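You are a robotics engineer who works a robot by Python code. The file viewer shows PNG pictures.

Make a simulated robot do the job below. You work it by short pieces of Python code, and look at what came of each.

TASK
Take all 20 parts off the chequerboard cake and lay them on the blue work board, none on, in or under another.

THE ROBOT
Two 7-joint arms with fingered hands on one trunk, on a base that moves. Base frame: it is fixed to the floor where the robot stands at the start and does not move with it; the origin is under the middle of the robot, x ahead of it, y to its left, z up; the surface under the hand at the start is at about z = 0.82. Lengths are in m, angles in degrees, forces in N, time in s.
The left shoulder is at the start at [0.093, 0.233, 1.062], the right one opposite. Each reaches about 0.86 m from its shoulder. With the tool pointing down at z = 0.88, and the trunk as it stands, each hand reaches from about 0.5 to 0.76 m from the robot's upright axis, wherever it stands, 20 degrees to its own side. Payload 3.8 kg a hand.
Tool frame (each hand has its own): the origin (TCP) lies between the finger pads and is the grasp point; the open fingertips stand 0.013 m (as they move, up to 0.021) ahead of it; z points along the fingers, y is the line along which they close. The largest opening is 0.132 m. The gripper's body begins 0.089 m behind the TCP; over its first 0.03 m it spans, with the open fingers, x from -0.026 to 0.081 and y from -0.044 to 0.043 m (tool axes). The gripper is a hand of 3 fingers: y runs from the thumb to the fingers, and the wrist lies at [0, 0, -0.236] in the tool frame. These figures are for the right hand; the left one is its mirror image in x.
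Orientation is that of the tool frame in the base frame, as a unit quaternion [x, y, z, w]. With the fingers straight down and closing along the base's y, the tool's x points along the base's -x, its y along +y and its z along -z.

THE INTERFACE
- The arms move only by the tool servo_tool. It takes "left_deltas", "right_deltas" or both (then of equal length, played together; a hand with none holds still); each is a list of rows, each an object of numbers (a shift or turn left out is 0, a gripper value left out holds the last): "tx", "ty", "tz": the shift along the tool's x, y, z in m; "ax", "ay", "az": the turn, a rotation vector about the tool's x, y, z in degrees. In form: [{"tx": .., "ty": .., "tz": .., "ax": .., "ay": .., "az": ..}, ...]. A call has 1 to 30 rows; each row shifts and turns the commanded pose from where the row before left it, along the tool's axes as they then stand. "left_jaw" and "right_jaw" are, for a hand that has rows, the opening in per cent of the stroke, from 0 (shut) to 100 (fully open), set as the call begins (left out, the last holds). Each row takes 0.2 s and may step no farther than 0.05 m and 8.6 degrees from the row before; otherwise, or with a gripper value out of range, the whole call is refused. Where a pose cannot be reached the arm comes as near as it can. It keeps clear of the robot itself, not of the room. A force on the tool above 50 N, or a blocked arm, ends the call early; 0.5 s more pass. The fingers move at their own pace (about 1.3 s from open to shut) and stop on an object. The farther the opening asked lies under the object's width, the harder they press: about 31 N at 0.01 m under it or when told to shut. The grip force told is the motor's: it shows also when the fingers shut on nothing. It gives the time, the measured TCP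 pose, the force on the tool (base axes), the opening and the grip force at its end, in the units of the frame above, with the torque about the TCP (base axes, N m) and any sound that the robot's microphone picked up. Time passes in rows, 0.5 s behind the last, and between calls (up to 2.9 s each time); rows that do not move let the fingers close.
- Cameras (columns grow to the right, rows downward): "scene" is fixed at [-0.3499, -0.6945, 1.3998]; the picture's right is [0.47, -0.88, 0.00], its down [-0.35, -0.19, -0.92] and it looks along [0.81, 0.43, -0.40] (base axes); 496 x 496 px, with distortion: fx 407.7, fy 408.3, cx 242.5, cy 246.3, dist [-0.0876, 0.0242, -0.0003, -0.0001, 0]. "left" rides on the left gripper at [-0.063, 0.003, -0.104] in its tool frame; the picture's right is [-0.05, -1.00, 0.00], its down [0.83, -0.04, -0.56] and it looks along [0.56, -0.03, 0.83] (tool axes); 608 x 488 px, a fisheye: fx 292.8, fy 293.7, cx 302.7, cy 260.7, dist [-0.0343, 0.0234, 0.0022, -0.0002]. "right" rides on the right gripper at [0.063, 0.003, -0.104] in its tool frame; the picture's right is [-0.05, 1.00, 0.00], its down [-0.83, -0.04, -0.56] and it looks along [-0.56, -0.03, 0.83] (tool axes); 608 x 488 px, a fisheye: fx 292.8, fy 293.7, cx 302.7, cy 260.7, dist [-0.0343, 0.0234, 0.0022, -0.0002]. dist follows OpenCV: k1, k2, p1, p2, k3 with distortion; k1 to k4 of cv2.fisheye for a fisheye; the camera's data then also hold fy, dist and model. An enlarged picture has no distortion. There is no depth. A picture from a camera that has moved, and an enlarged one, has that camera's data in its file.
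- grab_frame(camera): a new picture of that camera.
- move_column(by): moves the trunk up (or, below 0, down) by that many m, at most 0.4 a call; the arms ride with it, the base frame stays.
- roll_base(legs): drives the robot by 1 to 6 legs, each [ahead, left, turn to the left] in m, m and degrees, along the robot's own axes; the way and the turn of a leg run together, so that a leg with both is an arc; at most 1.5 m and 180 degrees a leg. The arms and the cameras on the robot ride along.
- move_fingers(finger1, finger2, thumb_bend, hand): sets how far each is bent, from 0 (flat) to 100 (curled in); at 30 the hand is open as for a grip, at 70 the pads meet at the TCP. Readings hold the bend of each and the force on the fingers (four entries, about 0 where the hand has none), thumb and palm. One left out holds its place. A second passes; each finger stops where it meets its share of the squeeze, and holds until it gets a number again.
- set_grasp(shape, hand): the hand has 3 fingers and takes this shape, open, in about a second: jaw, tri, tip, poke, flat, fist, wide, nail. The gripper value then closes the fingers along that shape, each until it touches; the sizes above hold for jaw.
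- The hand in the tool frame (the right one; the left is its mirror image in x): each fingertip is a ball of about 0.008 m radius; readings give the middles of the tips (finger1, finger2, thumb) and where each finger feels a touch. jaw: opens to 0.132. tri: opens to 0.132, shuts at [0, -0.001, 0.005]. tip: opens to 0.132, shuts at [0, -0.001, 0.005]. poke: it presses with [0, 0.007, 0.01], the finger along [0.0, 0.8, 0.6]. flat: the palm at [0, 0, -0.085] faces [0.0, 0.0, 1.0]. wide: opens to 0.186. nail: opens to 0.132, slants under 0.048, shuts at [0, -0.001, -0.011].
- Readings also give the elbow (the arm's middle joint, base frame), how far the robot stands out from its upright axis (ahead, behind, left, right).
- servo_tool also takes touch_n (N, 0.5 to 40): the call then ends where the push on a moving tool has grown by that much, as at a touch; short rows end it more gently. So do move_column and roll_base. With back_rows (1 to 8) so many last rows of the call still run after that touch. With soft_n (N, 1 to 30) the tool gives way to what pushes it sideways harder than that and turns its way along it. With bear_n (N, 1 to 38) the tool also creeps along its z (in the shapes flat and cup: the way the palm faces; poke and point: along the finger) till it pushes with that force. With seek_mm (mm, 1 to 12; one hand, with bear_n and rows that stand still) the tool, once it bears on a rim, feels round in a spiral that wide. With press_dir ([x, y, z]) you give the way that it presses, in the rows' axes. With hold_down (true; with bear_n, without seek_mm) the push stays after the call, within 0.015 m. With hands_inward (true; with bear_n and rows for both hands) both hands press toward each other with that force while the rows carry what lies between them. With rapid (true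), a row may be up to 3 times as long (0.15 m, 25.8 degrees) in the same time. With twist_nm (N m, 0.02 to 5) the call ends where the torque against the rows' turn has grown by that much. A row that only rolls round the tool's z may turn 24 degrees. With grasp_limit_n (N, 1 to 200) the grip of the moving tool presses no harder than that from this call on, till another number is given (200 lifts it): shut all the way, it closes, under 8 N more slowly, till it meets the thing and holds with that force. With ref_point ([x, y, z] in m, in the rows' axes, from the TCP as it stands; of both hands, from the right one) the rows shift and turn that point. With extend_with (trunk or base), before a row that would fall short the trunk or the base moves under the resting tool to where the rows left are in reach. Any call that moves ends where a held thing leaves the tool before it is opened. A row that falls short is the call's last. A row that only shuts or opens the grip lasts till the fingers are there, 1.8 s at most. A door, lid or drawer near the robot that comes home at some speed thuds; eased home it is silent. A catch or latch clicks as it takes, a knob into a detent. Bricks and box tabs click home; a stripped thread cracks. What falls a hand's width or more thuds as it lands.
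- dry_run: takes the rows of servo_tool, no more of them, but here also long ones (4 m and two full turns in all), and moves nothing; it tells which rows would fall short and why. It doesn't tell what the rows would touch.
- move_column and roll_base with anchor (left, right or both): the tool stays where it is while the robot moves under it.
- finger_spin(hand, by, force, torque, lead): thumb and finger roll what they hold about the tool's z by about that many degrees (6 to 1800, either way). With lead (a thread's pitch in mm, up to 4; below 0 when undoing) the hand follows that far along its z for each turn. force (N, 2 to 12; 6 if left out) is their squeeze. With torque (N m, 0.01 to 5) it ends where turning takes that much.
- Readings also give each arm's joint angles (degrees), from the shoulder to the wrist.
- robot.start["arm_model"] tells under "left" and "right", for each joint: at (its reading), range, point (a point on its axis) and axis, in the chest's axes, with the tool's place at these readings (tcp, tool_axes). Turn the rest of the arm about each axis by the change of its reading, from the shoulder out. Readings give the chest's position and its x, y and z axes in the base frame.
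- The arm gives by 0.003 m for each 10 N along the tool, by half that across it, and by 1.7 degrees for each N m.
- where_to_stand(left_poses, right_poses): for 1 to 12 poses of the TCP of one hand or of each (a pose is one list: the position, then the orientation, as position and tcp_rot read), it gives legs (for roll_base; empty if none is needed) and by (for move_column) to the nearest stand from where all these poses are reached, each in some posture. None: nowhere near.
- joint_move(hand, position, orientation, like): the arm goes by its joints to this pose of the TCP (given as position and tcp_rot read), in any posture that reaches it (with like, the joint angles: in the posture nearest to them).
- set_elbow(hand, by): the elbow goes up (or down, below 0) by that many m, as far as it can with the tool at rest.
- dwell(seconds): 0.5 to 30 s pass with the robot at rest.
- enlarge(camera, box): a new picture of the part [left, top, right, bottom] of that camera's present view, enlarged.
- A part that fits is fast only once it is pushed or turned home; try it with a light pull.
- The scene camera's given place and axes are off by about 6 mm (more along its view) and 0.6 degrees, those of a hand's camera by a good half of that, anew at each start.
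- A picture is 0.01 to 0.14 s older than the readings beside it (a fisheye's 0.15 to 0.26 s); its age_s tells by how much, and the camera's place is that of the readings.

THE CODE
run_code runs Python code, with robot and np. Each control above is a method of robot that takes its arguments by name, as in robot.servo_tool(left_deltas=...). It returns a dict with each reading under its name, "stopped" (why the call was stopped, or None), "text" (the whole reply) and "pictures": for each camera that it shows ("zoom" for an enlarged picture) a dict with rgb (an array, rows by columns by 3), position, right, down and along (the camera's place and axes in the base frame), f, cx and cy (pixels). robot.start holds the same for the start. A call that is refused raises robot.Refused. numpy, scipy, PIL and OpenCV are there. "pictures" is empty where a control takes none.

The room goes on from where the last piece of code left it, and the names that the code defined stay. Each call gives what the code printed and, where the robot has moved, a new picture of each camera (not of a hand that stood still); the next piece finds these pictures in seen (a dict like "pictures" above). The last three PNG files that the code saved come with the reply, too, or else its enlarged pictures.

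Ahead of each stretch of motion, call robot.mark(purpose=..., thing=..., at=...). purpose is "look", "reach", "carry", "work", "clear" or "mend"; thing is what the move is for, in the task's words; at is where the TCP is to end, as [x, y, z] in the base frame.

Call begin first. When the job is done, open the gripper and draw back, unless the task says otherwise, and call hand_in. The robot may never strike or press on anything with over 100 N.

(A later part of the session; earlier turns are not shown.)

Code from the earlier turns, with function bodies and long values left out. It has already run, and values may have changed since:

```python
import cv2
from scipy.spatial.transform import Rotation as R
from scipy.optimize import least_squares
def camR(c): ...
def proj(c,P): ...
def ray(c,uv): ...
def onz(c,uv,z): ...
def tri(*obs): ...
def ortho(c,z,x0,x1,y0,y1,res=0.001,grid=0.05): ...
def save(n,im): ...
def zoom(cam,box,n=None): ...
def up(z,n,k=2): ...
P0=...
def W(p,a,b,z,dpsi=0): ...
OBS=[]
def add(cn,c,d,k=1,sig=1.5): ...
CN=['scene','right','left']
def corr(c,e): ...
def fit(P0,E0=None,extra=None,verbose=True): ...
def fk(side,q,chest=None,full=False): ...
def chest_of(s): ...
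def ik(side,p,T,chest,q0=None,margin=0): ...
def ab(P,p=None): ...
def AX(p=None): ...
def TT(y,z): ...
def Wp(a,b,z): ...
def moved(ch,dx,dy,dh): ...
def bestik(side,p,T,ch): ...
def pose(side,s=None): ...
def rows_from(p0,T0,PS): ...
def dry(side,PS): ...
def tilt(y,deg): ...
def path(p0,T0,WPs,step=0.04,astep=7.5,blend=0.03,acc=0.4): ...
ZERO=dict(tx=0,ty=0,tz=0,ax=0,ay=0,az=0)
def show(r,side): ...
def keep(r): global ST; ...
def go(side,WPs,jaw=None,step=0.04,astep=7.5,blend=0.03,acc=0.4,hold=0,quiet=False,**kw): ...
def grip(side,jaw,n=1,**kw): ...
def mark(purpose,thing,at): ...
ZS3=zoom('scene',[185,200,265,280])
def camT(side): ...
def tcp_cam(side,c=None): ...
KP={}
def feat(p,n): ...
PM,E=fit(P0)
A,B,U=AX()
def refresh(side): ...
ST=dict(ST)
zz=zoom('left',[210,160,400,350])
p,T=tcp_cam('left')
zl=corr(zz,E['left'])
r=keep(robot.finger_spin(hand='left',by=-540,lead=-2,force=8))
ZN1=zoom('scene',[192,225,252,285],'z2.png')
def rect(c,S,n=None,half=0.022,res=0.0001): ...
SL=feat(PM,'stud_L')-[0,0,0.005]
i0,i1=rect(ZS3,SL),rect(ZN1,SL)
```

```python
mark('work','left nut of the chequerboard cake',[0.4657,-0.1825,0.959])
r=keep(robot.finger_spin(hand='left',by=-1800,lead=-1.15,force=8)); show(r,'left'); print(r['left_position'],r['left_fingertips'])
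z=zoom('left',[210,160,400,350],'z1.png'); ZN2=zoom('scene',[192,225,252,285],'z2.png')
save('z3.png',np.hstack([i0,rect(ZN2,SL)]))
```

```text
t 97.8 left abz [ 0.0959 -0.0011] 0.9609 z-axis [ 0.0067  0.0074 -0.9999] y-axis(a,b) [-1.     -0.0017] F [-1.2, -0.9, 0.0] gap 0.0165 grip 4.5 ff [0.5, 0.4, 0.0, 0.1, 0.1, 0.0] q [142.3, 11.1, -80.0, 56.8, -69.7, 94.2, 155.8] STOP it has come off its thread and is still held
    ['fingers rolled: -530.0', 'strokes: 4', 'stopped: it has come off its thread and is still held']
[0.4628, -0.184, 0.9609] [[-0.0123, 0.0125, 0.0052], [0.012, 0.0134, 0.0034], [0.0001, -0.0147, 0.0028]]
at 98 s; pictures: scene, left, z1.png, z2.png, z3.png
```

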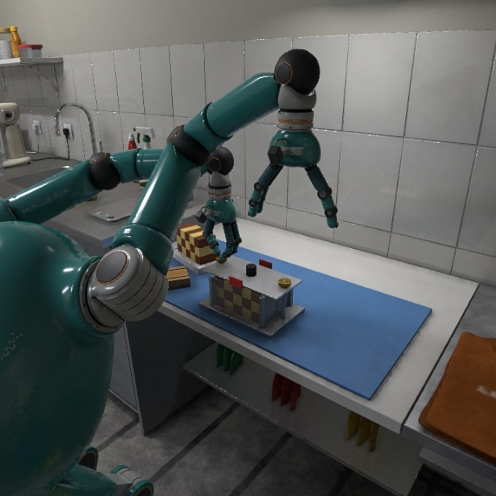

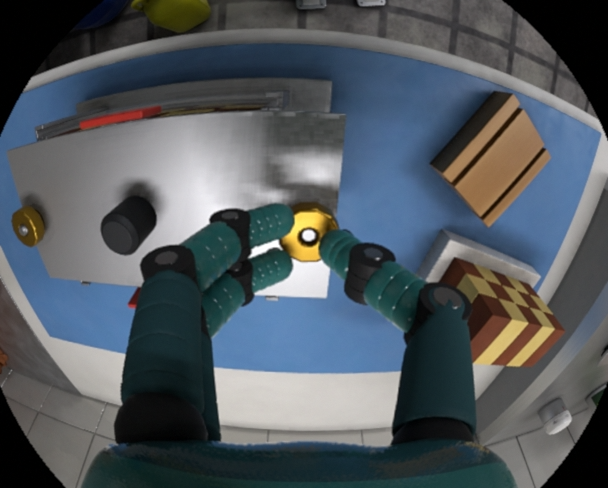

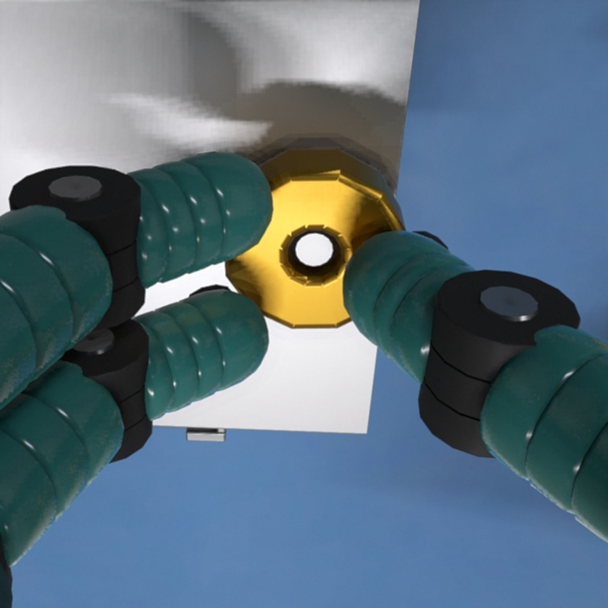

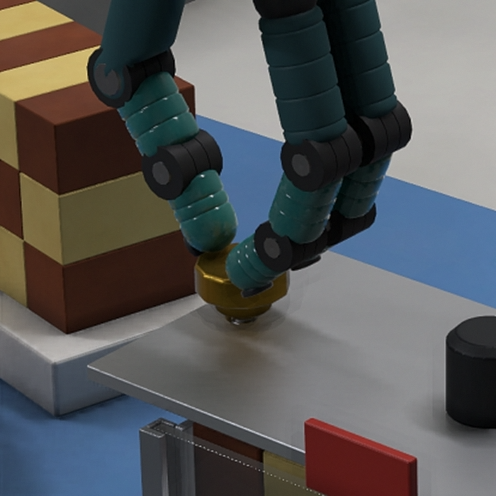

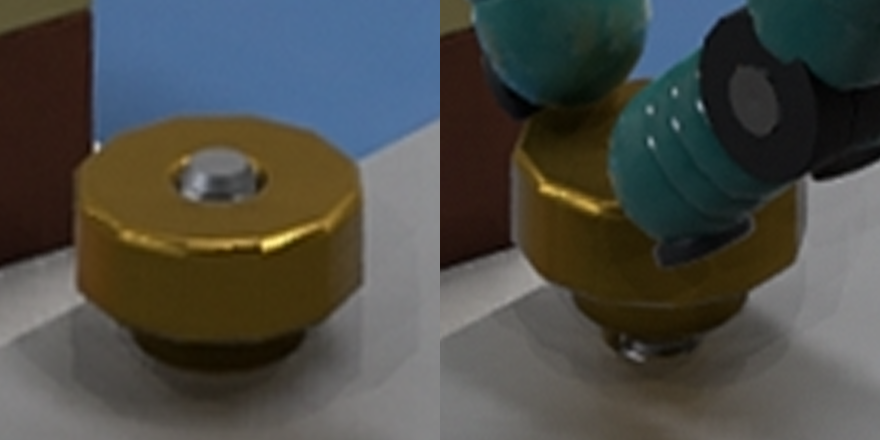

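```python
def cmd_pose(side):
    d=robot.dry_run(**{side+'_deltas':[ZERO]}); tips=np.array([v for k,v in d.items() if 'fingertips' in k][0])
    p,T=pose(side); return (tips-np.array(ST[side+'_fingertips'])@T.T).mean(0),T
print(cmd_pose('left')[0], pose('left')[0], tcp_cam('left')[0])
ZL4=zoom('left',[200,60,420,320]); up(ZL4,'z1.png')
ZL5=zoom('left',[400,70,606,380]); up(ZL5,'z2.png')
```

```text
[ 0.4634 -0.1827  0.9612] [ 0.4628 -0.184   0.9609] [ 0.463  -0.184   0.9628]
at 98 s; pictures: scene, z1.png, z2.png
```

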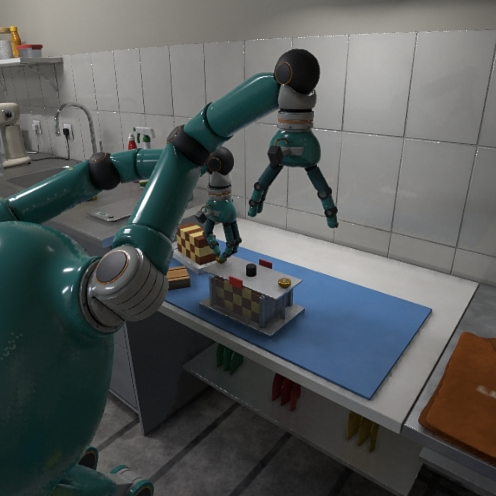

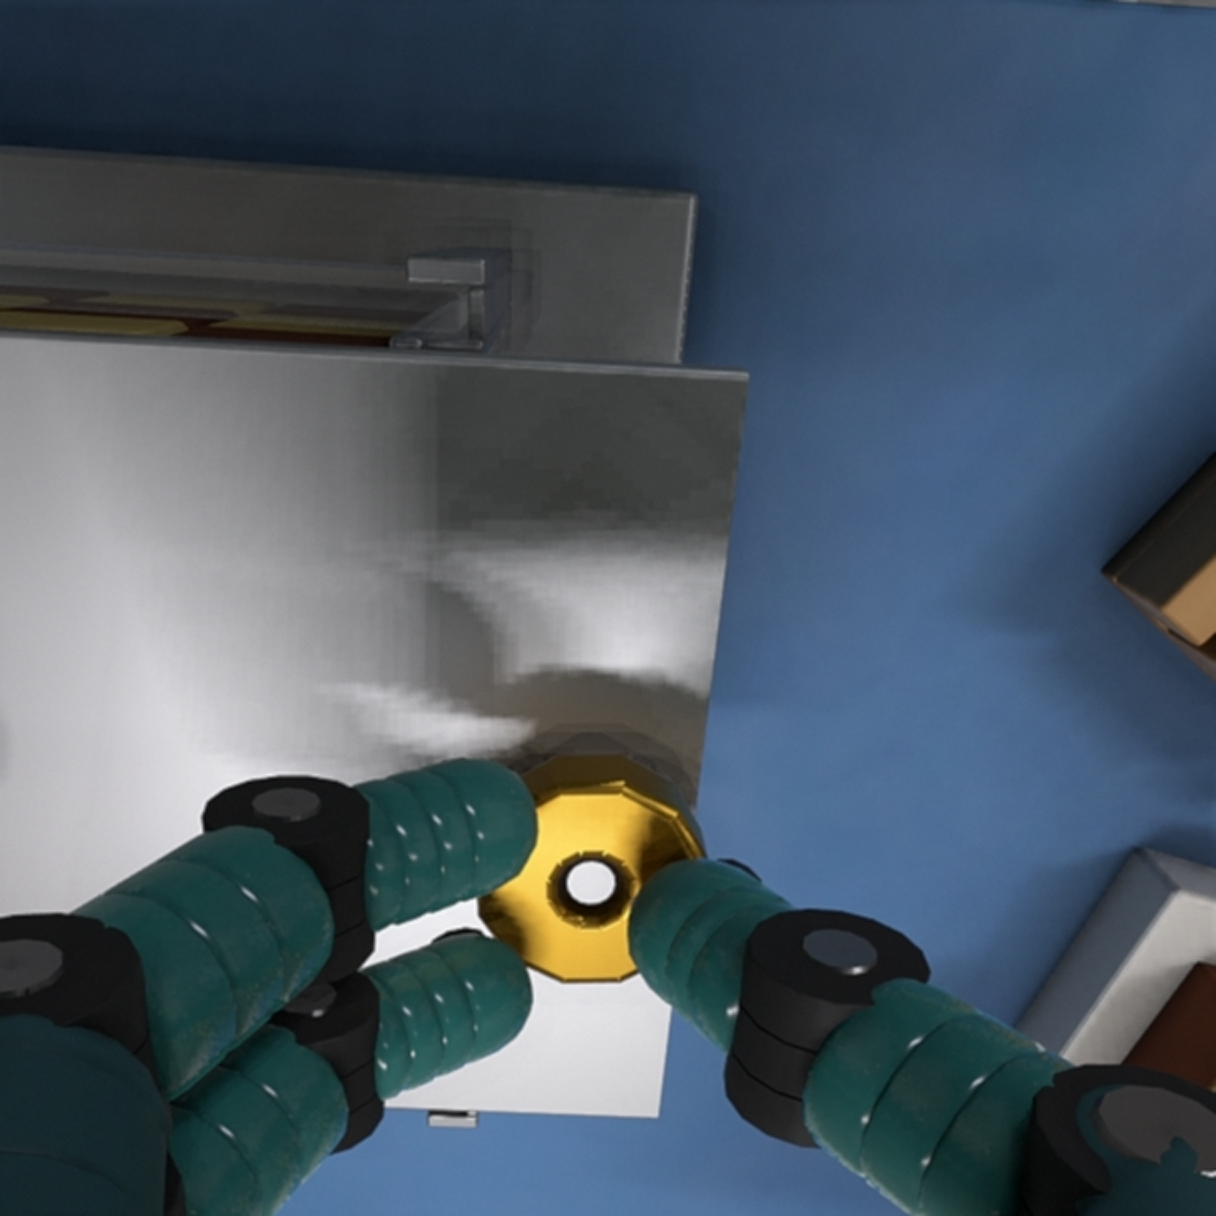

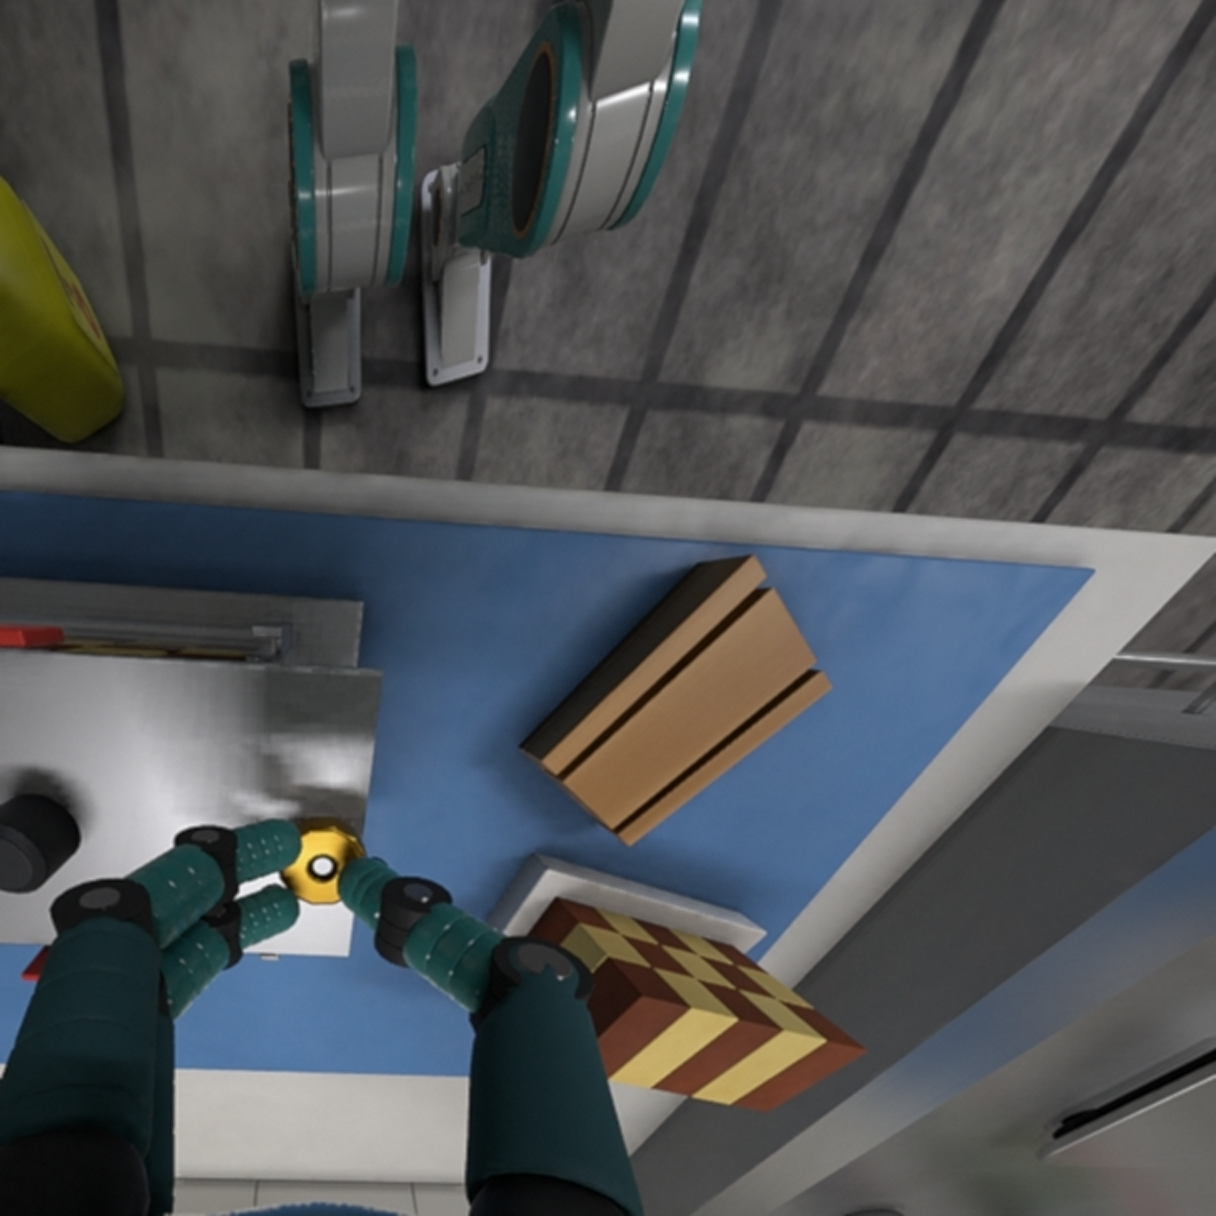

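```python
add('left',ZL4,{'stud_L':(591,883),'base_NL':(696,195),'post_NL':(486,259),'post_FL':(475,1126)},2,1.5)
add('left',ZL5,{'board_NL':(1094,570),'base_NL':(363,601),'tab_NL':(25,631)},2,1.5)
add('left',ZL4,{'lid_NL':(748,375),'lid_FL':(659,1117)},2,4)
def shotkey(c): return tuple(np.round(c['position'],4))
SHOTPRIOR={}
SHOTPRIOR[shotkey(ZL4)]=cmd_pose('left')[0]-tcp_cam('left',ZL4)[0]
def fit(P0,verbose=True,extra=None):
    keys=list(P0); n=len(keys)
    shots=sorted({shotkey(o[1]) for o in OBS if o[0]!='scene'}); m=len(shots)
    sg={'scene':np.r_[0.004,0.004,0.008,[np.radians(0.45)]*3],'right':np.r_[0.002,0.002,0.004,[np.radians(0.25)]*3],'left':np.r_[0.002,0.002,0.004,[np.radians(0.25)]*3]}
    groups={}
    for i,o in enumerate(OBS): groups.setdefault(id(o[1]),[]).append(i)
    def f(x):
        p=dict(zip(keys,x[:n])); E={cn:x[n+6*i:n+6*i+6] for i,cn in enumerate(CN)}; D=x[n+18:].reshape(m,6); r=np.zeros((len(OBS),2))
        for idx in groups.values():
            cn,c=OBS[idx[0]][:2]; cc=corr(c,E[cn])
            if cn!='scene':
                d=D[shots.index(shotkey(c))]; cc['position']=cc['position']+d[:3]; Rn=camR(cc)@R.from_rotvec(d[3:]).as_matrix().T; cc['right'],cc['down'],cc['along']=Rn
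            r[idx]=(proj(cc,[feat(p,OBS[i][2]) for i in idx])-[OBS[i][3] for i in idx])/np.array([OBS[i][4] for i in idx])[:,None]
        r=list(r.ravel())
        for cn in CN: r+=list(E[cn]/sg[cn])
        for k,d in zip(shots,D): r+=list((d[:3]-SHOTPRIOR.get(k,0))/(0.0005 if k in SHOTPRIOR else 0.001))+list(d[3:]/np.radians(0.15))
        r+=[(p[k]-P0[k])/0.05 for k in keys]
        if extra: r+=list(extra(p,E))
        return np.array(r)
    s=least_squares(f,np.r_[[P0[k] for k in keys],np.zeros(18+6*m)],x_scale=0.001,loss='soft_l1',f_scale=2)
    sd=np.sqrt(np.diag(np.linalg.inv(s.jac.T@s.jac)))
    p=dict(zip(keys,s.x[:n])); E={cn:s.x[n+6*i:n+6*i+6] for i,cn in enumerate(CN)}
    if verbose:
        print(' '.join('%s=%.4f(%.1f)'%(k,p[k],sd[i]*1000) for i,k in enumerate(keys)))
        for cn in CN: print(cn,E[cn][:3]*1000,np.degrees(E[cn][3:]))
        print('shots',np.round(s.x[n+18:].reshape(m,6)[:,:3]*1000,1).tolist())
        r=f(s.x); print('rms',np.sqrt(np.mean(r[:2*len(OBS)]**2)))
        for i,o in enumerate(OBS):
            if np.hypot(*r[2*i:2*i+2])>2.5: print(o[0],o[2],r[2*i:2*i+2]*o[4])
    return p,E
PM,E=fit(P0); A,B,U=AX(); print(feat(PM,'stud_L'),feat(PM,'stud_R'))
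```

```text
cx=0.4457(0.5) cy=-0.2791(0.6) psi=0.1894(2.8) zb=0.8306(1.0) Ba=0.1139(0.6) Bb=0.0740(0.4) zB=0.8425(0.9) La=0.1137(0.5) Lb=0.0544(0.3) zL=0.9311(0.6) Sa=0.0989(0.5) zS=0.9486(0.6) zK=0.9573(0.7) Ta=0.0197(0.2) Tb=0.0609(0.3) zT=0.9462(0.6) zT0=0.9245(0.7) Pa=0.0831(0.4) Pb=0.0645(0.3) zP=0.9241(0.7) w=0.0282(0.2) Fb=0.0539(0.3) lo_a=-0.0003(0.2) lo_b=-0.0002(0.2) ta=0.0000(0.3) tfa=-0.0002(0.4) bl=0.4457(2.4) br=-0.3680(2.0) bn=-0.1041(0.9) bf=0.2907(3.3) dpsi=0.0019(1.8)
scene [-2.7146 -1.0328  3.8414] [-0.0094 -0.7128  0.2692]
right [-1.3659 -1.153   0.6322] [ 0.1926 -0.3454 -0.0711]
left [-2.6281 -0.0008 -6.3097] [-0.1481  0.0401 -0.0851]
shots [[-0.2, -0.3, -0.2], [0.5, 1.0, -1.3], [0.1, 0.2, -0.8], [0.7, -0.5, -0.3]]
rms 0.7137688472998188
left knob [-0.439   3.2092]
[ 0.4643 -0.182   0.9486] [ 0.427  -0.3762  0.9486]
at 98 s; pictures: scene
```

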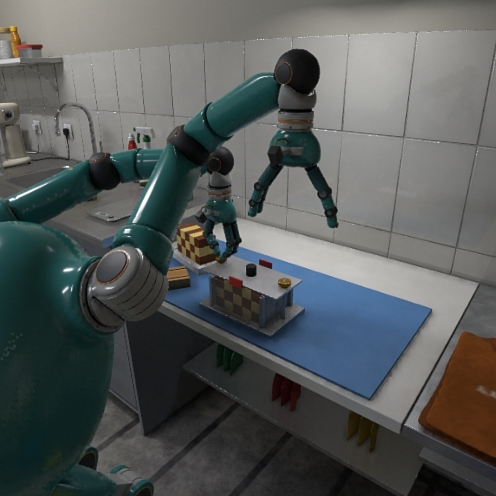

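```python
def dtips(side,**k):
    d=robot.dry_run(**{side+'_deltas':[{**ZERO,**k}]}); return np.array([v for kk,v in d.items() if 'fingertips' in kk][0])
def cmd_pose(side):
    t0=dtips(side); M=np.array([(dtips(side,**{k:1.0})-t0).mean(0) for k in('tx','ty','tz')]).T
    u,_,vt=np.linalg.svd(M); T=u@vt
    t1=dtips(side,ax=180.0); t2=dtips(side,ay=180.0); t3=dtips(side,az=180.0)
    return (t0+t1+t2+t3).mean(0)/4,T
CMD={}
CMD['left']=cmd_pose('left'); CMD['right']=cmd_pose('right'); print(CMD)
def go(side,WPs,jaw=None,step=0.04,astep=7.5,blend=0.03,acc=0.4,hold=0,wait=0,quiet=False,**kw):
    p0,T0=cmd_pose(side); rows=[ZERO]*wait+rows_from(p0,T0,path(p0,T0,WPs,step,astep,blend,acc))+[ZERO]*hold
    assert len(rows)<=30,len(rows)
    if jaw is not None: kw[side+'_jaw']=float(jaw)
    r=keep(robot.servo_tool(**{side+'_deltas':rows},**kw))
    if not quiet or r['stopped']: show(r,side)
    return r
def dry(side,PS): return robot.dry_run(**{side+'_deltas':rows_from(*cmd_pose(side),PS)})['text'].split('\n')[0]
Tn=TT(CMD['left'][1][:,1],-U)
NL=feat(PM,'stud_L'); NL[2]=0.9492
mark('mend','left nut of the chequerboard cake',NL)
r=go('left',[(NL,Tn)],jaw=30,step=0.006,wait=2,grasp_limit_n=200)
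print(r['left_fingertips'])
z=zoom('left',[210,160,400,350],'z1.png'); ZN2=zoom('scene',[192,225,252,285],'z2.png')
```

```text
{'left': (array([ 0.4635, -0.1827,  0.9613]), array([[ 0.982 , -0.1888,  0.0059],
       [-0.1888, -0.982 ,  0.0055],
       [ 0.0047, -0.0065, -1.    ]])), 'right': (array([ 0.3  , -0.438,  1.158]), array([[-1.    , -0.0005,  0.0005],
       [-0.0005,  1.    , -0.001 ],
       [-0.0005, -0.001 , -1.    ]]))}
t 99.9 left abz [ 0.0992 -0.0009] 0.9504 z-axis [-0.002   0.0002 -1.    ] y-axis(a,b) [-1.    -0.003] F [0.3, -0.6, 0.3] gap 0.0402 grip 0.0 ff [0.0, 0.0, 0.0, 0.1, 0.0, 0.0] q [140.9, 11.6, -80.4, 58.5, -70.0, 92.9, 156.4]  
    ["left joints allow a turn about the tool's z of: [330.0, -20.0]"]
[[-0.0117, 0.0273, 0.0049], [0.0127, 0.0274, 0.0048], [-0.0006, -0.0293, 0.0043]]
at 100 s; pictures: scene, left, z1.png, z2.png
```

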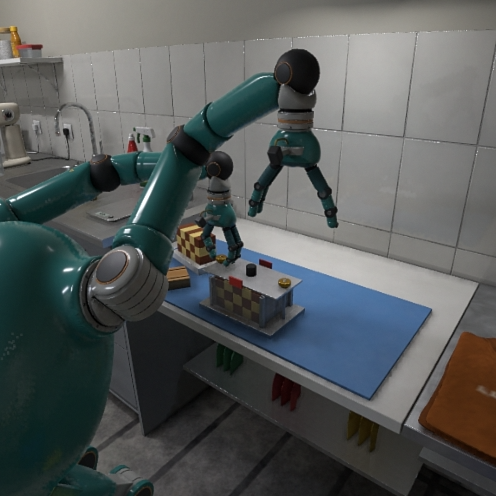

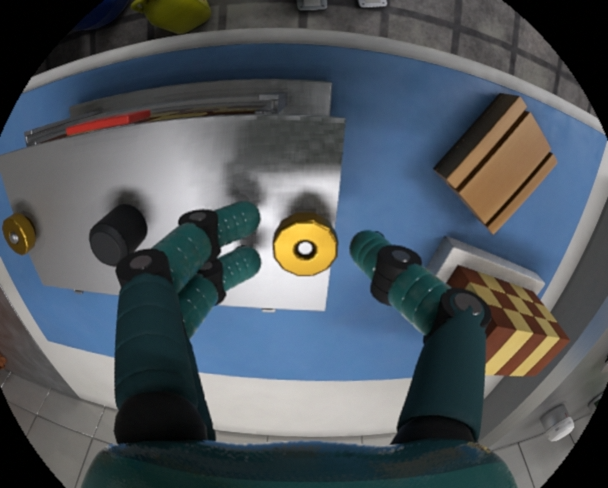

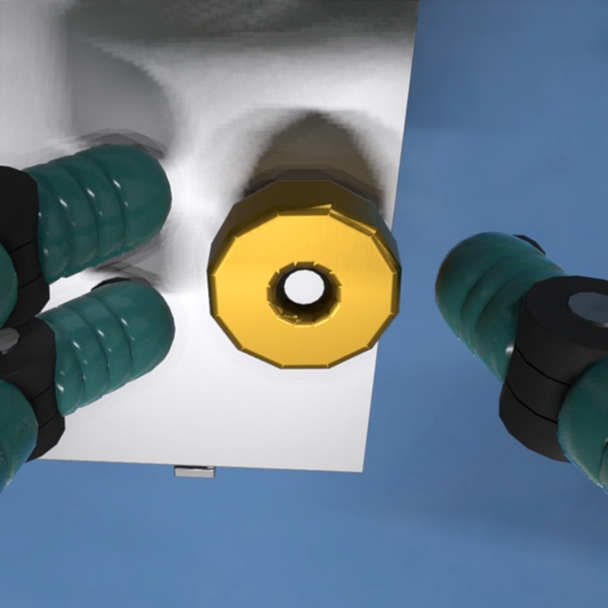

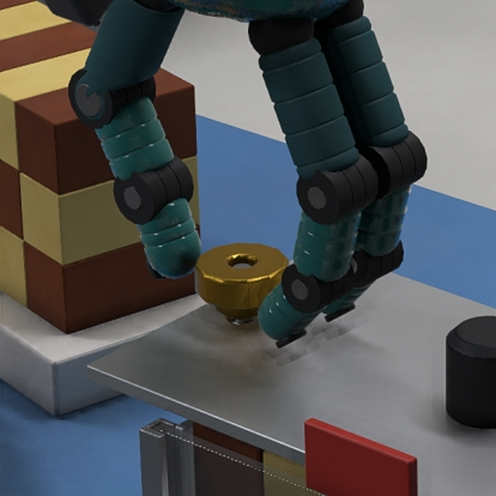

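```python
mark('work','left nut of the chequerboard cake',NL+[0,0,0.006])
r=keep(robot.finger_spin(hand='left',by=-1800,lead=-1.25,force=8)); show(r,'left'); print(r['left_position'],r['left_fingertips'])
z=zoom('left',[210,160,400,350],'z1.png'); ZN2=zoom('scene',[192,225,252,285],'z2.png')
save('z3.png',np.hstack([i0,rect(ZN2,SL)]))
```

```text
t 129.8 left abz [ 0.0988 -0.0013] 0.9561 z-axis [-0.0014  0.0062 -1.    ] y-axis(a,b) [-1.     -0.0069] F [0.0, 0.7, -0.2] gap 0.0202 grip 8.4 ff [4.7, 4.2, 0.1, 0.0, 8.4, 0.1] q [141.1, 11.3, -79.5, 57.5, -70.5, 94.2, 155.8] STOP it has come off its thread and is still held
    ['fingers rolled: -360.0', 'strokes: 3', 'stopped: it has come off its thread and is still held']
[0.463, -0.1818, 0.9561] [[-0.0117, 0.0165, 0.0056], [0.0117, 0.0165, 0.005], [0.0005, -0.0205, 0.0038]]
at 130 s; pictures: scene, left, z1.png, z2.png, z3.png
```

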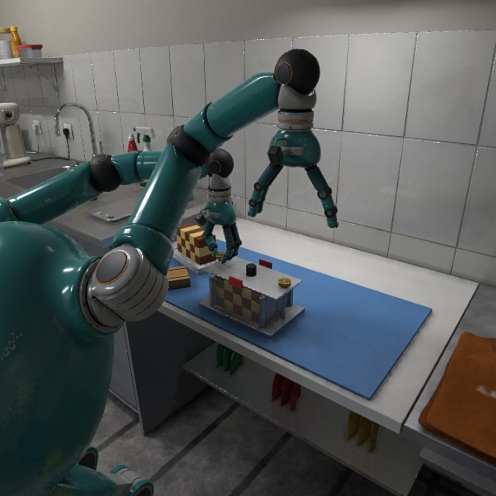

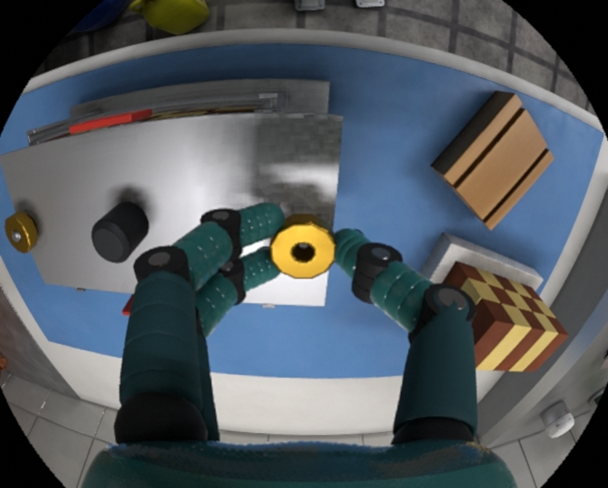

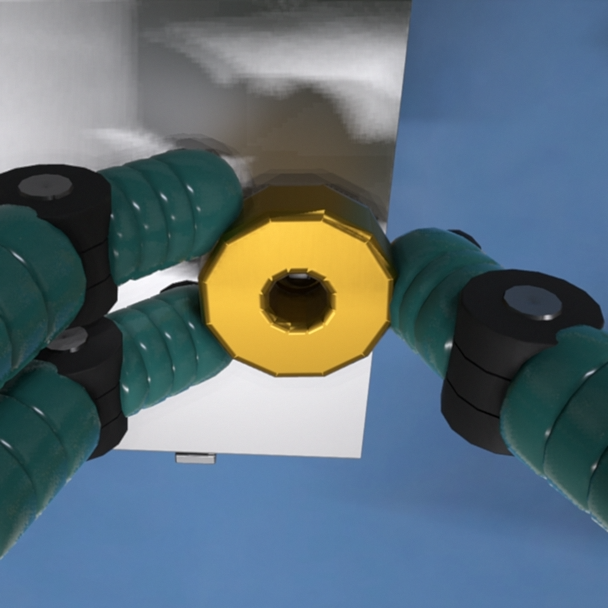

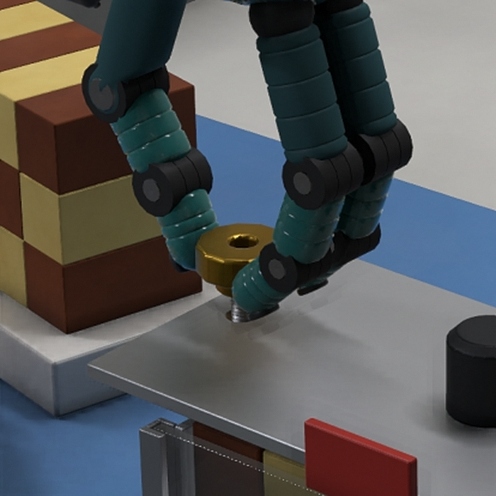

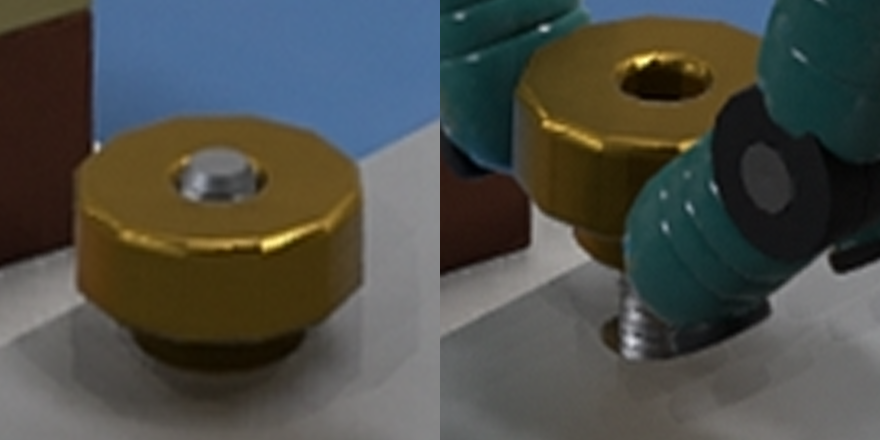

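```python
p0,T0=cmd_pose('left'); Tn=TT(-A,-U)
tgt=Wp(0.39,-0.03,0.845)
mark('carry','left nut of the chequerboard cake',tgt)
r=go('left',[(p0+[0,0,0.018],T0)],step=0.008)
r=go('left',[(p0+[0,0,0.03]+0.02*A,Tn,0.01),(Wp(0.39,-0.03,0.96),Tn,0.07),(Wp(0.39,-0.03,0.856),Tn)],step=0.035)
r=go('left',[(Wp(0.39,-0.03,0.841),Tn)],step=0.003,acc=1,touch_n=2)
print(cmd_pose('left')[0])
z=zoom('left',[210,160,400,350],'z1.png')
```

```text
t 131.0 left abz [0.0974 0.0006] 0.9737 z-axis [-0.0014  0.0062 -1.    ] y-axis(a,b) [-1.     -0.0069] F [-0.3, -0.6, -1.1] gap 0.0191 grip 31.8 ff [16.5, 16.9, 0.1, 0.0, 29.8, 0.0] q [142.7, 11.0, -78.7, 55.3, -69.7, 96.0, 154.7]  
    ["left joints allow a turn about the tool's z of: [320.0, -20.0]"]
t 134.0 left abz [ 0.3917 -0.0291] 0.8559 z-axis [ 0.002  -0.0002 -1.    ] y-axis(a,b) [-1.      0.0012] F [-0.5, 1.1, -1.1] gap 0.0191 grip 30.7 ff [16.8, 17.5, 0.0, 0.1, 29.6, 0.0] q [120.8, 60.5, -82.1, 107.2, -80.8, 84.3, 151.9]  
    ["left joints allow a turn about the tool's z of: [320.0, -20.0]"]
t 136.0 left abz [ 0.3902 -0.0298] 0.8426 z-axis [ 0.0018 -0.0022 -1.    ] y-axis(a,b) [-1.      0.0012] F [0.1, -0.4, 0.4] gap 0.0192 grip 31.2 ff [18.1, 17.6, 0.1, 0.0, 29.8, 0.0] q [119.5, 60.1, -82.6, 107.5, -82.1, 83.1, 152.4] STOP stopped in row 6 (left hand): the force on the tool changed by as much as was asked; the commanded pose now lies on the row's line, as far along as the tool got
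    ["left joints allow a turn about the tool's z of: [320.0, -20.0]", "stopped in row 6 (left hand): the force on the tool changed by as much as was asked; the commanded pose now lies on the row's line, as far along as the tool got"]
[0.4897 0.1097 0.842 ]
at 136 s; pictures: scene, left, z1.png
```

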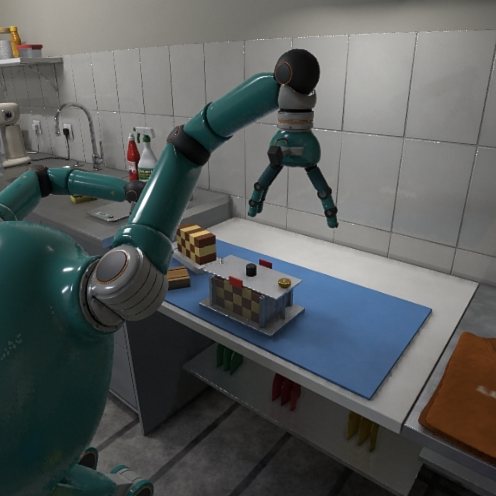

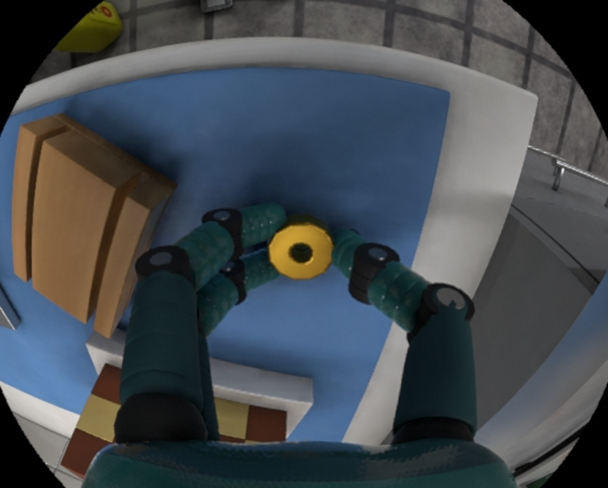

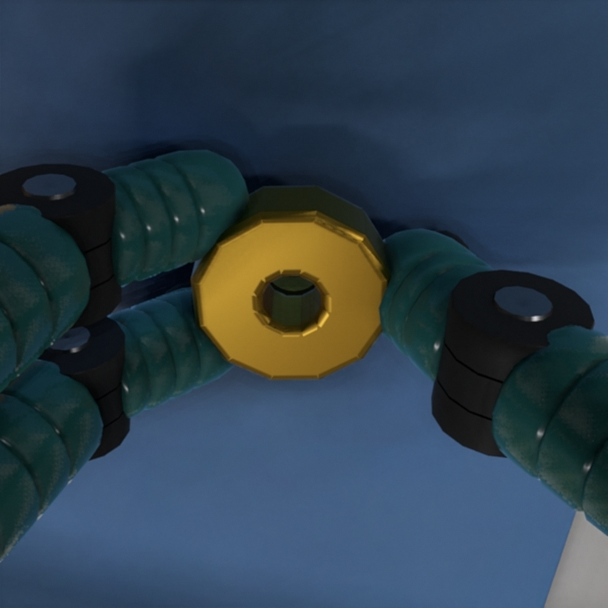

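```python
p0,T0=cmd_pose('left'); park=Wp(0.44,-0.07,1.0)
mark('clear','left nut of the chequerboard cake',park)
r=go('left',[(p0+[0,0,0.07],T0,0.04),(park,T0)],jaw=32,wait=2,acc=0.25)
ZL6=robot.grab_frame(camera='left')['pictures']['left']
TR0=TT([0,1,0],-U)
NR=feat(PM,'stud_R'); NR[2]=0.9475
print(dry('right',[(NR+[0,0,0.05],TR0),(NR,TR0)]))
mark('reach','right nut of the chequerboard cake',NR)
r=keep(robot.set_grasp(shape='tip',hand='right'))
r=go('right',[(NR+[0,0,0.10],TR0,0.05),(NR+[0,0,0.035],TR0)],jaw=34,hold=2)
print(r['right_fingertips'])
CP=cmd_pose('right'); print(CP)
ZR2=zoom('right',[190,60,430,320]); up(ZR2,'z1.png')
ZR3=zoom('right',[380,70,590,330]); up(ZR3,'z2.png')
ZS4=zoom('scene',[245,220,325,300]); up(ZS4,'z3.png')
```

```text
t 139.3 left abz [ 0.4389 -0.0699] 1.0002 z-axis [ 0.0038 -0.0024 -1.    ] y-axis(a,b) [-1.      0.0012] F [-0.2, 0.6, 0.6] gap 0.0431 grip 0.1 ff [0.1, 0.1, 0.0, 0.0, 0.0, 0.0] q [131.4, 72.3, -72.5, 108.6, -66.4, 99.9, 147.7]  
    ["left joints allow a turn about the tool's z of: [320.0, -30.0]"]
every row is in reach
t 142.6 right abz [-0.1007 -0.0009] 0.9818 z-axis [ 0.002  0.    -1.   ] y-axis(a,b) [ 0.9821 -0.1883] F [-0.1, -0.6, -0.3] gap 0.0431 grip 0.0 ff [0.0, 0.0, 0.1, 0.0, 0.0, 0.1] q [142.1, -0.7, 94.5, 112.0, 69.0, 99.5, 6.2]  
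    ["right joints allow a turn about the tool's z of: [170.0, -190.0]"]
[[0.0118, 0.0283, 0.0049], [-0.0119, 0.0293, 0.0044], [0.0003, -0.0295, 0.0042]]
(array([ 0.427, -0.376,  0.983]), array([[-1.    ,  0.    ,  0.0005],
       [ 0.    ,  1.    ,  0.    ],
       [-0.0005,  0.    , -1.    ]]))
at 143 s; pictures: scene, right, left, z1.png, z2.png, z3.png
```

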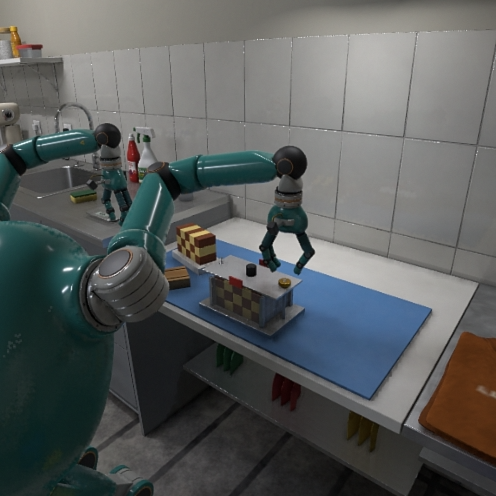

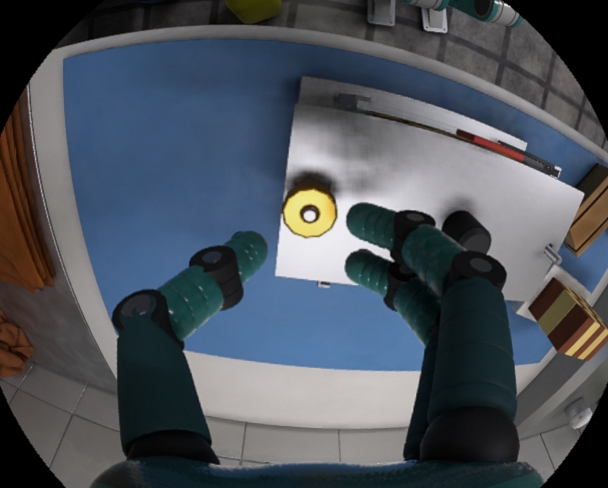

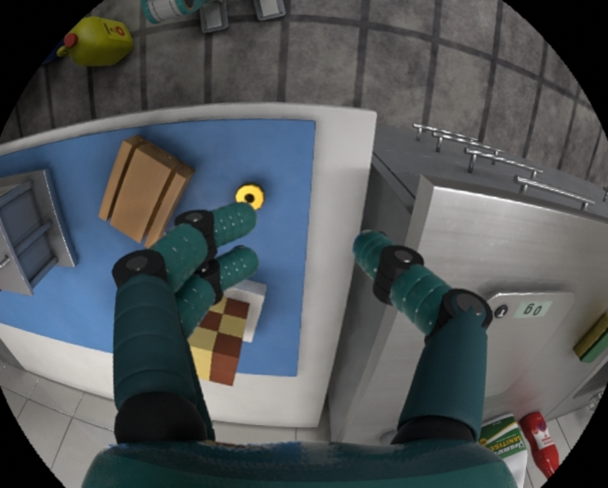

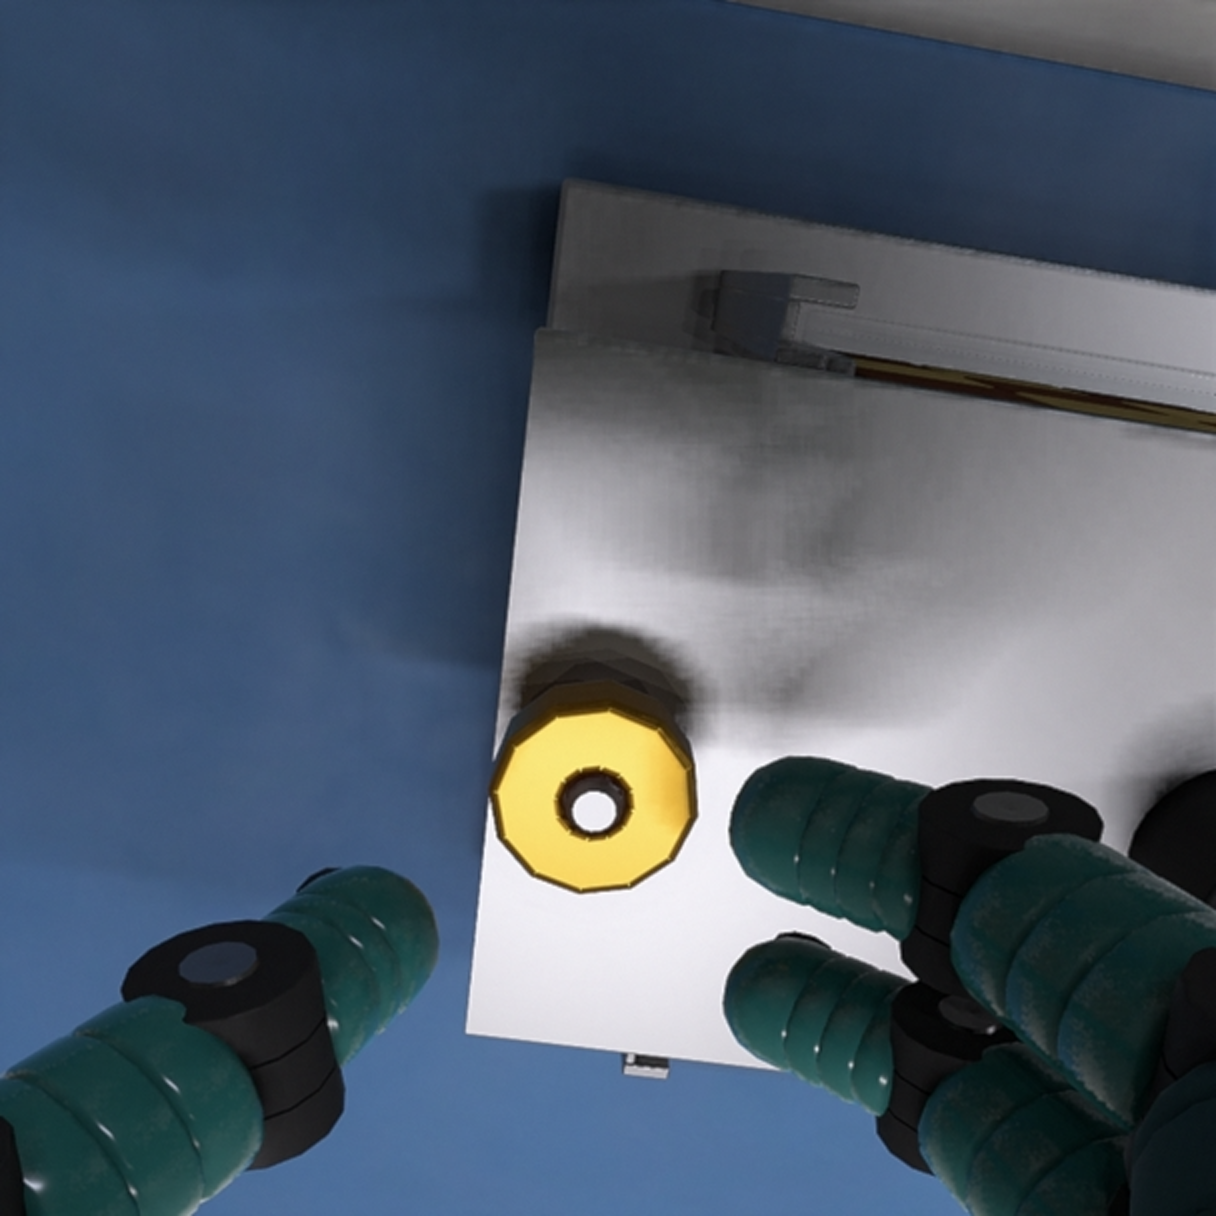

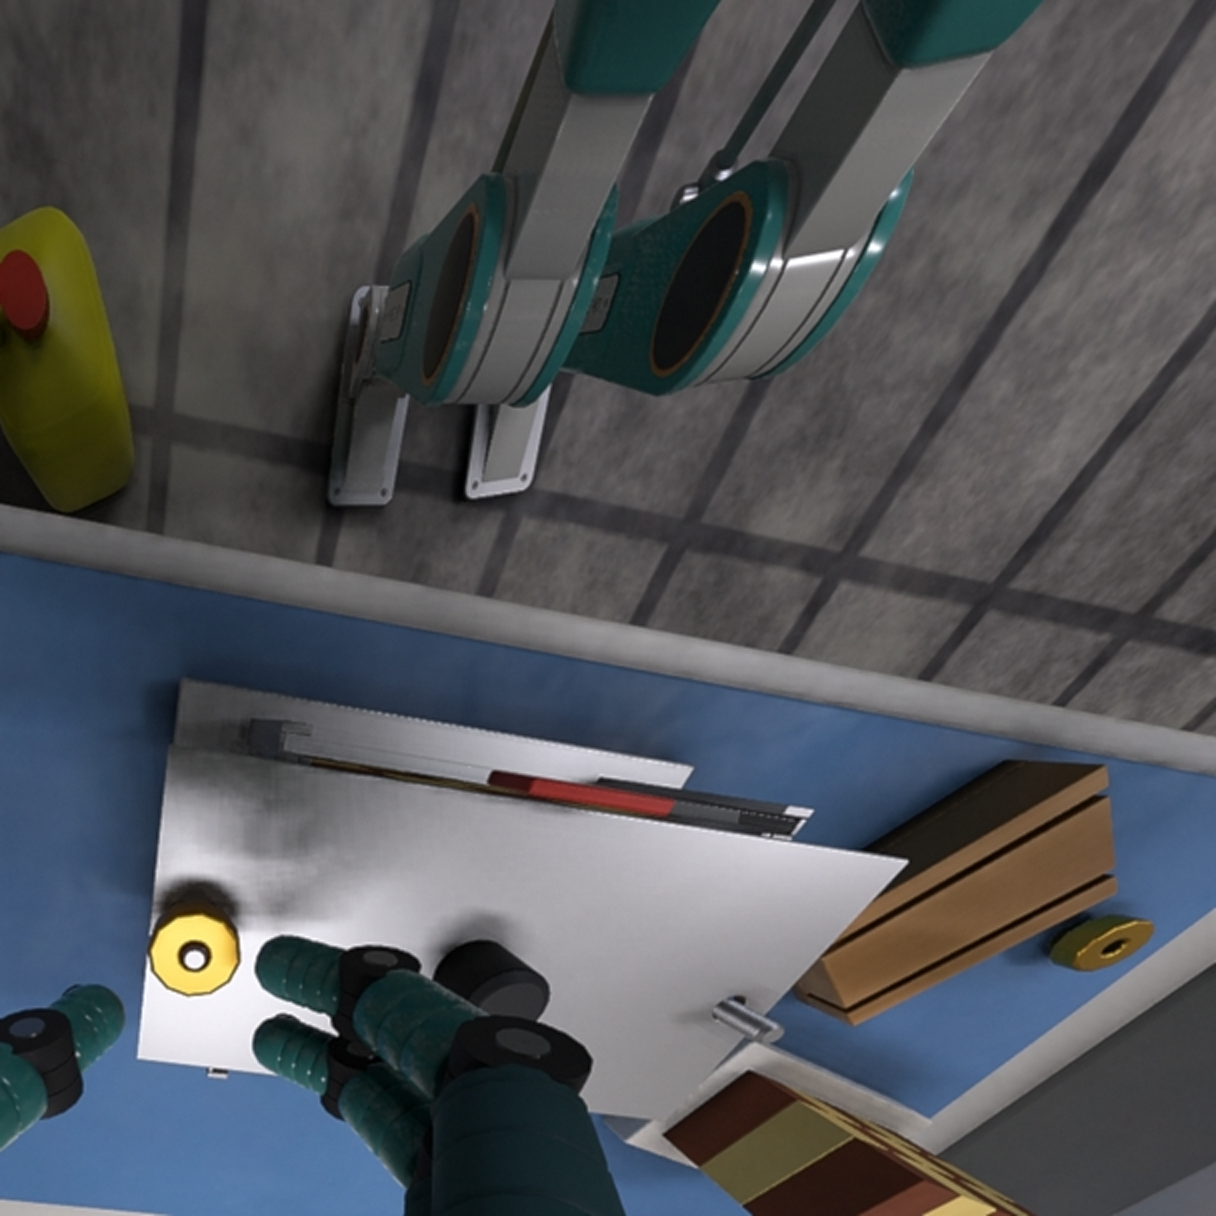

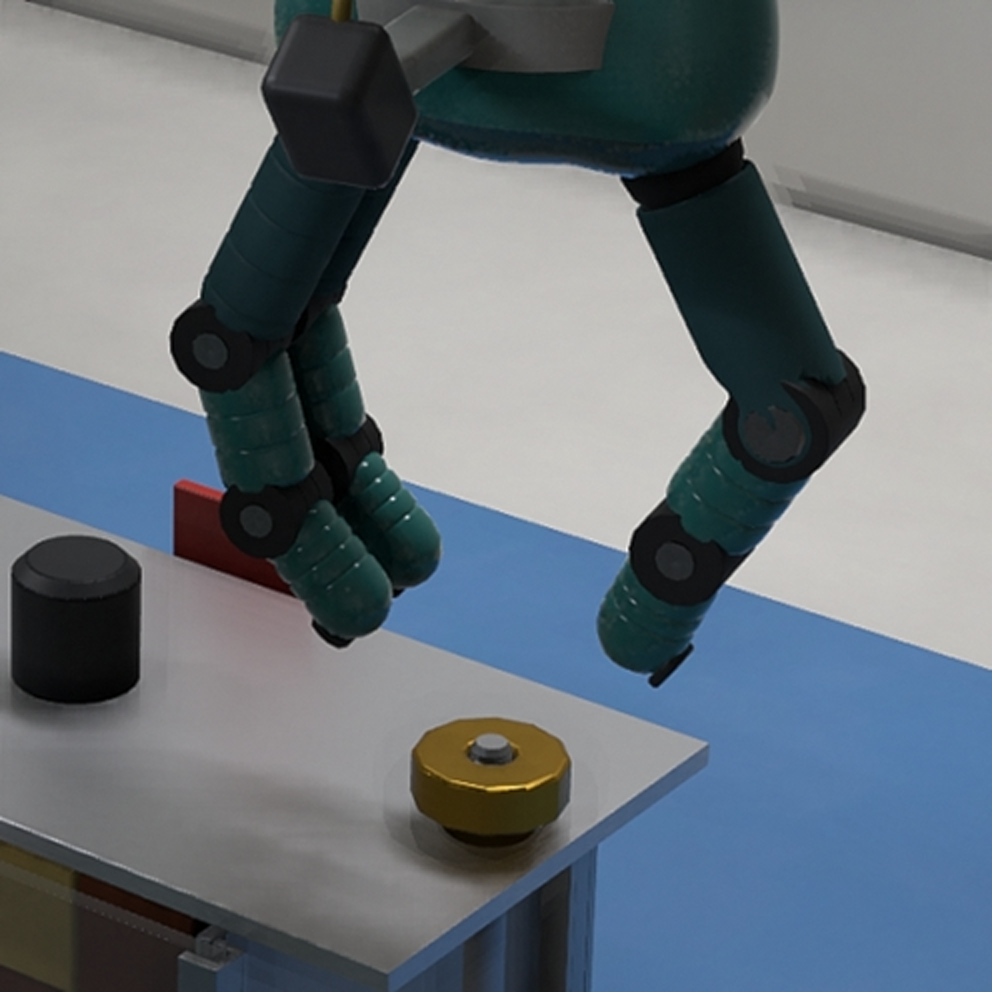

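```python
p,T=CP
for i,t in enumerate(r['right_fingertips']): KP['r%d'%(i+1)]=p+[0,0,-0.0004]+T@np.array(t)
SHOTPRIOR[shotkey(ZR2)]=p+[0,0,-0.0004]-tcp_cam('right',ZR2)[0]
add('right',ZR2,{'stud_R':(594,810),'base_NR':(565,180),'post_NR':(793,275),'post0_NR':(720,271),'post_FR':(624,1075)},2,1.5)
add('right',ZR2,{'lid_NR':(536,331),'lid_FR':(466,1033)},2,3)
add('right',ZR2,{'r1':(795,822),'r2':(780,999),'r3':(374,932)},2,3)
add('right',ZR3,{'stud_L':(772,1034),'base_NL':(693,767),'post_NL':(814,810),'tab_NR':(533,780),'tab_NL':(676,799),'board_FL':(0,0)} if 0 else {'stud_L':(772,1034),'base_NL':(693,767),'post_NL':(814,810),'tab_NR':(533,780),'tab_NL':(676,799)},2,1.5)
add('scene',ZS4,{'r1':(353,600),'r2':(405,552),'r3':(636,636)},2,2)
add('left',ZL6,{'board_NL':(315,121),'board_FL':(297,376)},1,1)
PM,E=fit(P0); A,B,U=AX(); print(feat(PM,'stud_L'),feat(PM,'stud_R'))
zr=corr(ZR2,E['right']); pc,Tc=tcp_cam('right',ZR2); print(onz(zr,(297,405),PM['zS'])-pc)
```

```text
cx=0.4450(0.4) cy=-0.2780(0.5) psi=0.1922(2.1) zb=0.8314(0.7) Ba=0.1134(0.4) Bb=0.0738(0.3) zB=0.8433(0.6) La=0.1132(0.4) Lb=0.0542(0.2) zL=0.9316(0.5) Sa=0.0984(0.3) zS=0.9490(0.5) zK=0.9578(0.5) Ta=0.0196(0.2) Tb=0.0608(0.3) zT=0.9467(0.5) zT0=0.9251(0.6) Pa=0.0827(0.3) Pb=0.0643(0.2) zP=0.9247(0.5) w=0.0281(0.2) Fb=0.0538(0.3) lo_a=-0.0003(0.2) lo_b=-0.0002(0.2) ta=-0.0000(0.3) tfa=-0.0001(0.4) bl=0.4454(1.4) br=-0.3666(1.5) bn=-0.1041(0.7) bf=0.2901(2.7) dpsi=0.0009(1.7)
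scene [-7.094  -1.6808  7.7501] [-0.0362 -0.5283  0.3338]
right [-0.3402 -1.5209 -0.1251] [ 0.1674 -0.4413 -0.028 ]
left [-2.4492  0.0891 -6.3398] [-0.1653 -0.0592  0.0126]
shots [[0.0, 0.5, -1.0], [1.8, 1.1, 0.9], [0.5, -0.5, -0.0], [0.3, 1.3, -1.2], [-0.0, 0.3, -0.7], [0.3, -0.2, -0.6]]
rms 1.2152462324833044
left knob [-0.5176  3.2033]
left lid_NR [-2.0268  1.4682]
left k1 [ 5.0181 -6.4905]
right r1 [21.1417 -2.4735]
right r2 [25.2375 -0.7836]
right r3 [-21.3344   0.6424]
scene r1 [-7.0878  0.3822]
scene r2 [-9.4036 -2.6252]
scene r3 [9.8868 0.9019]
[ 0.4638 -0.1814  0.949 ] [ 0.4262 -0.3746  0.949 ]
[-0.0011  0.002  -0.0329]
at 143 s; pictures: none, as the robot has not moved
```

```python
print(dtips('right'))
ZR2b=zoom('right',[190,60,430,320]); ZS4b=zoom('scene',[245,220,325,300])
print(ZR2b['position'],ZR2['position'],ZR2b['age_s'],np.abs(ZR2b['rgb'].astype(int)-ZR2['rgb']).mean())
up(ZR2b,'z1.png'); up(ZS4b,'z2.png')
```

```text
[[ 0.415 -0.347  0.978]
 [ 0.439 -0.347  0.978]
 [ 0.427 -0.406  0.979]]
[ 0.3624 -0.3742  1.0861] [ 0.3624 -0.3742  1.0861] 0.179 3.0384457236842106
at 143 s; pictures: scene, z1.png, z2.png
```

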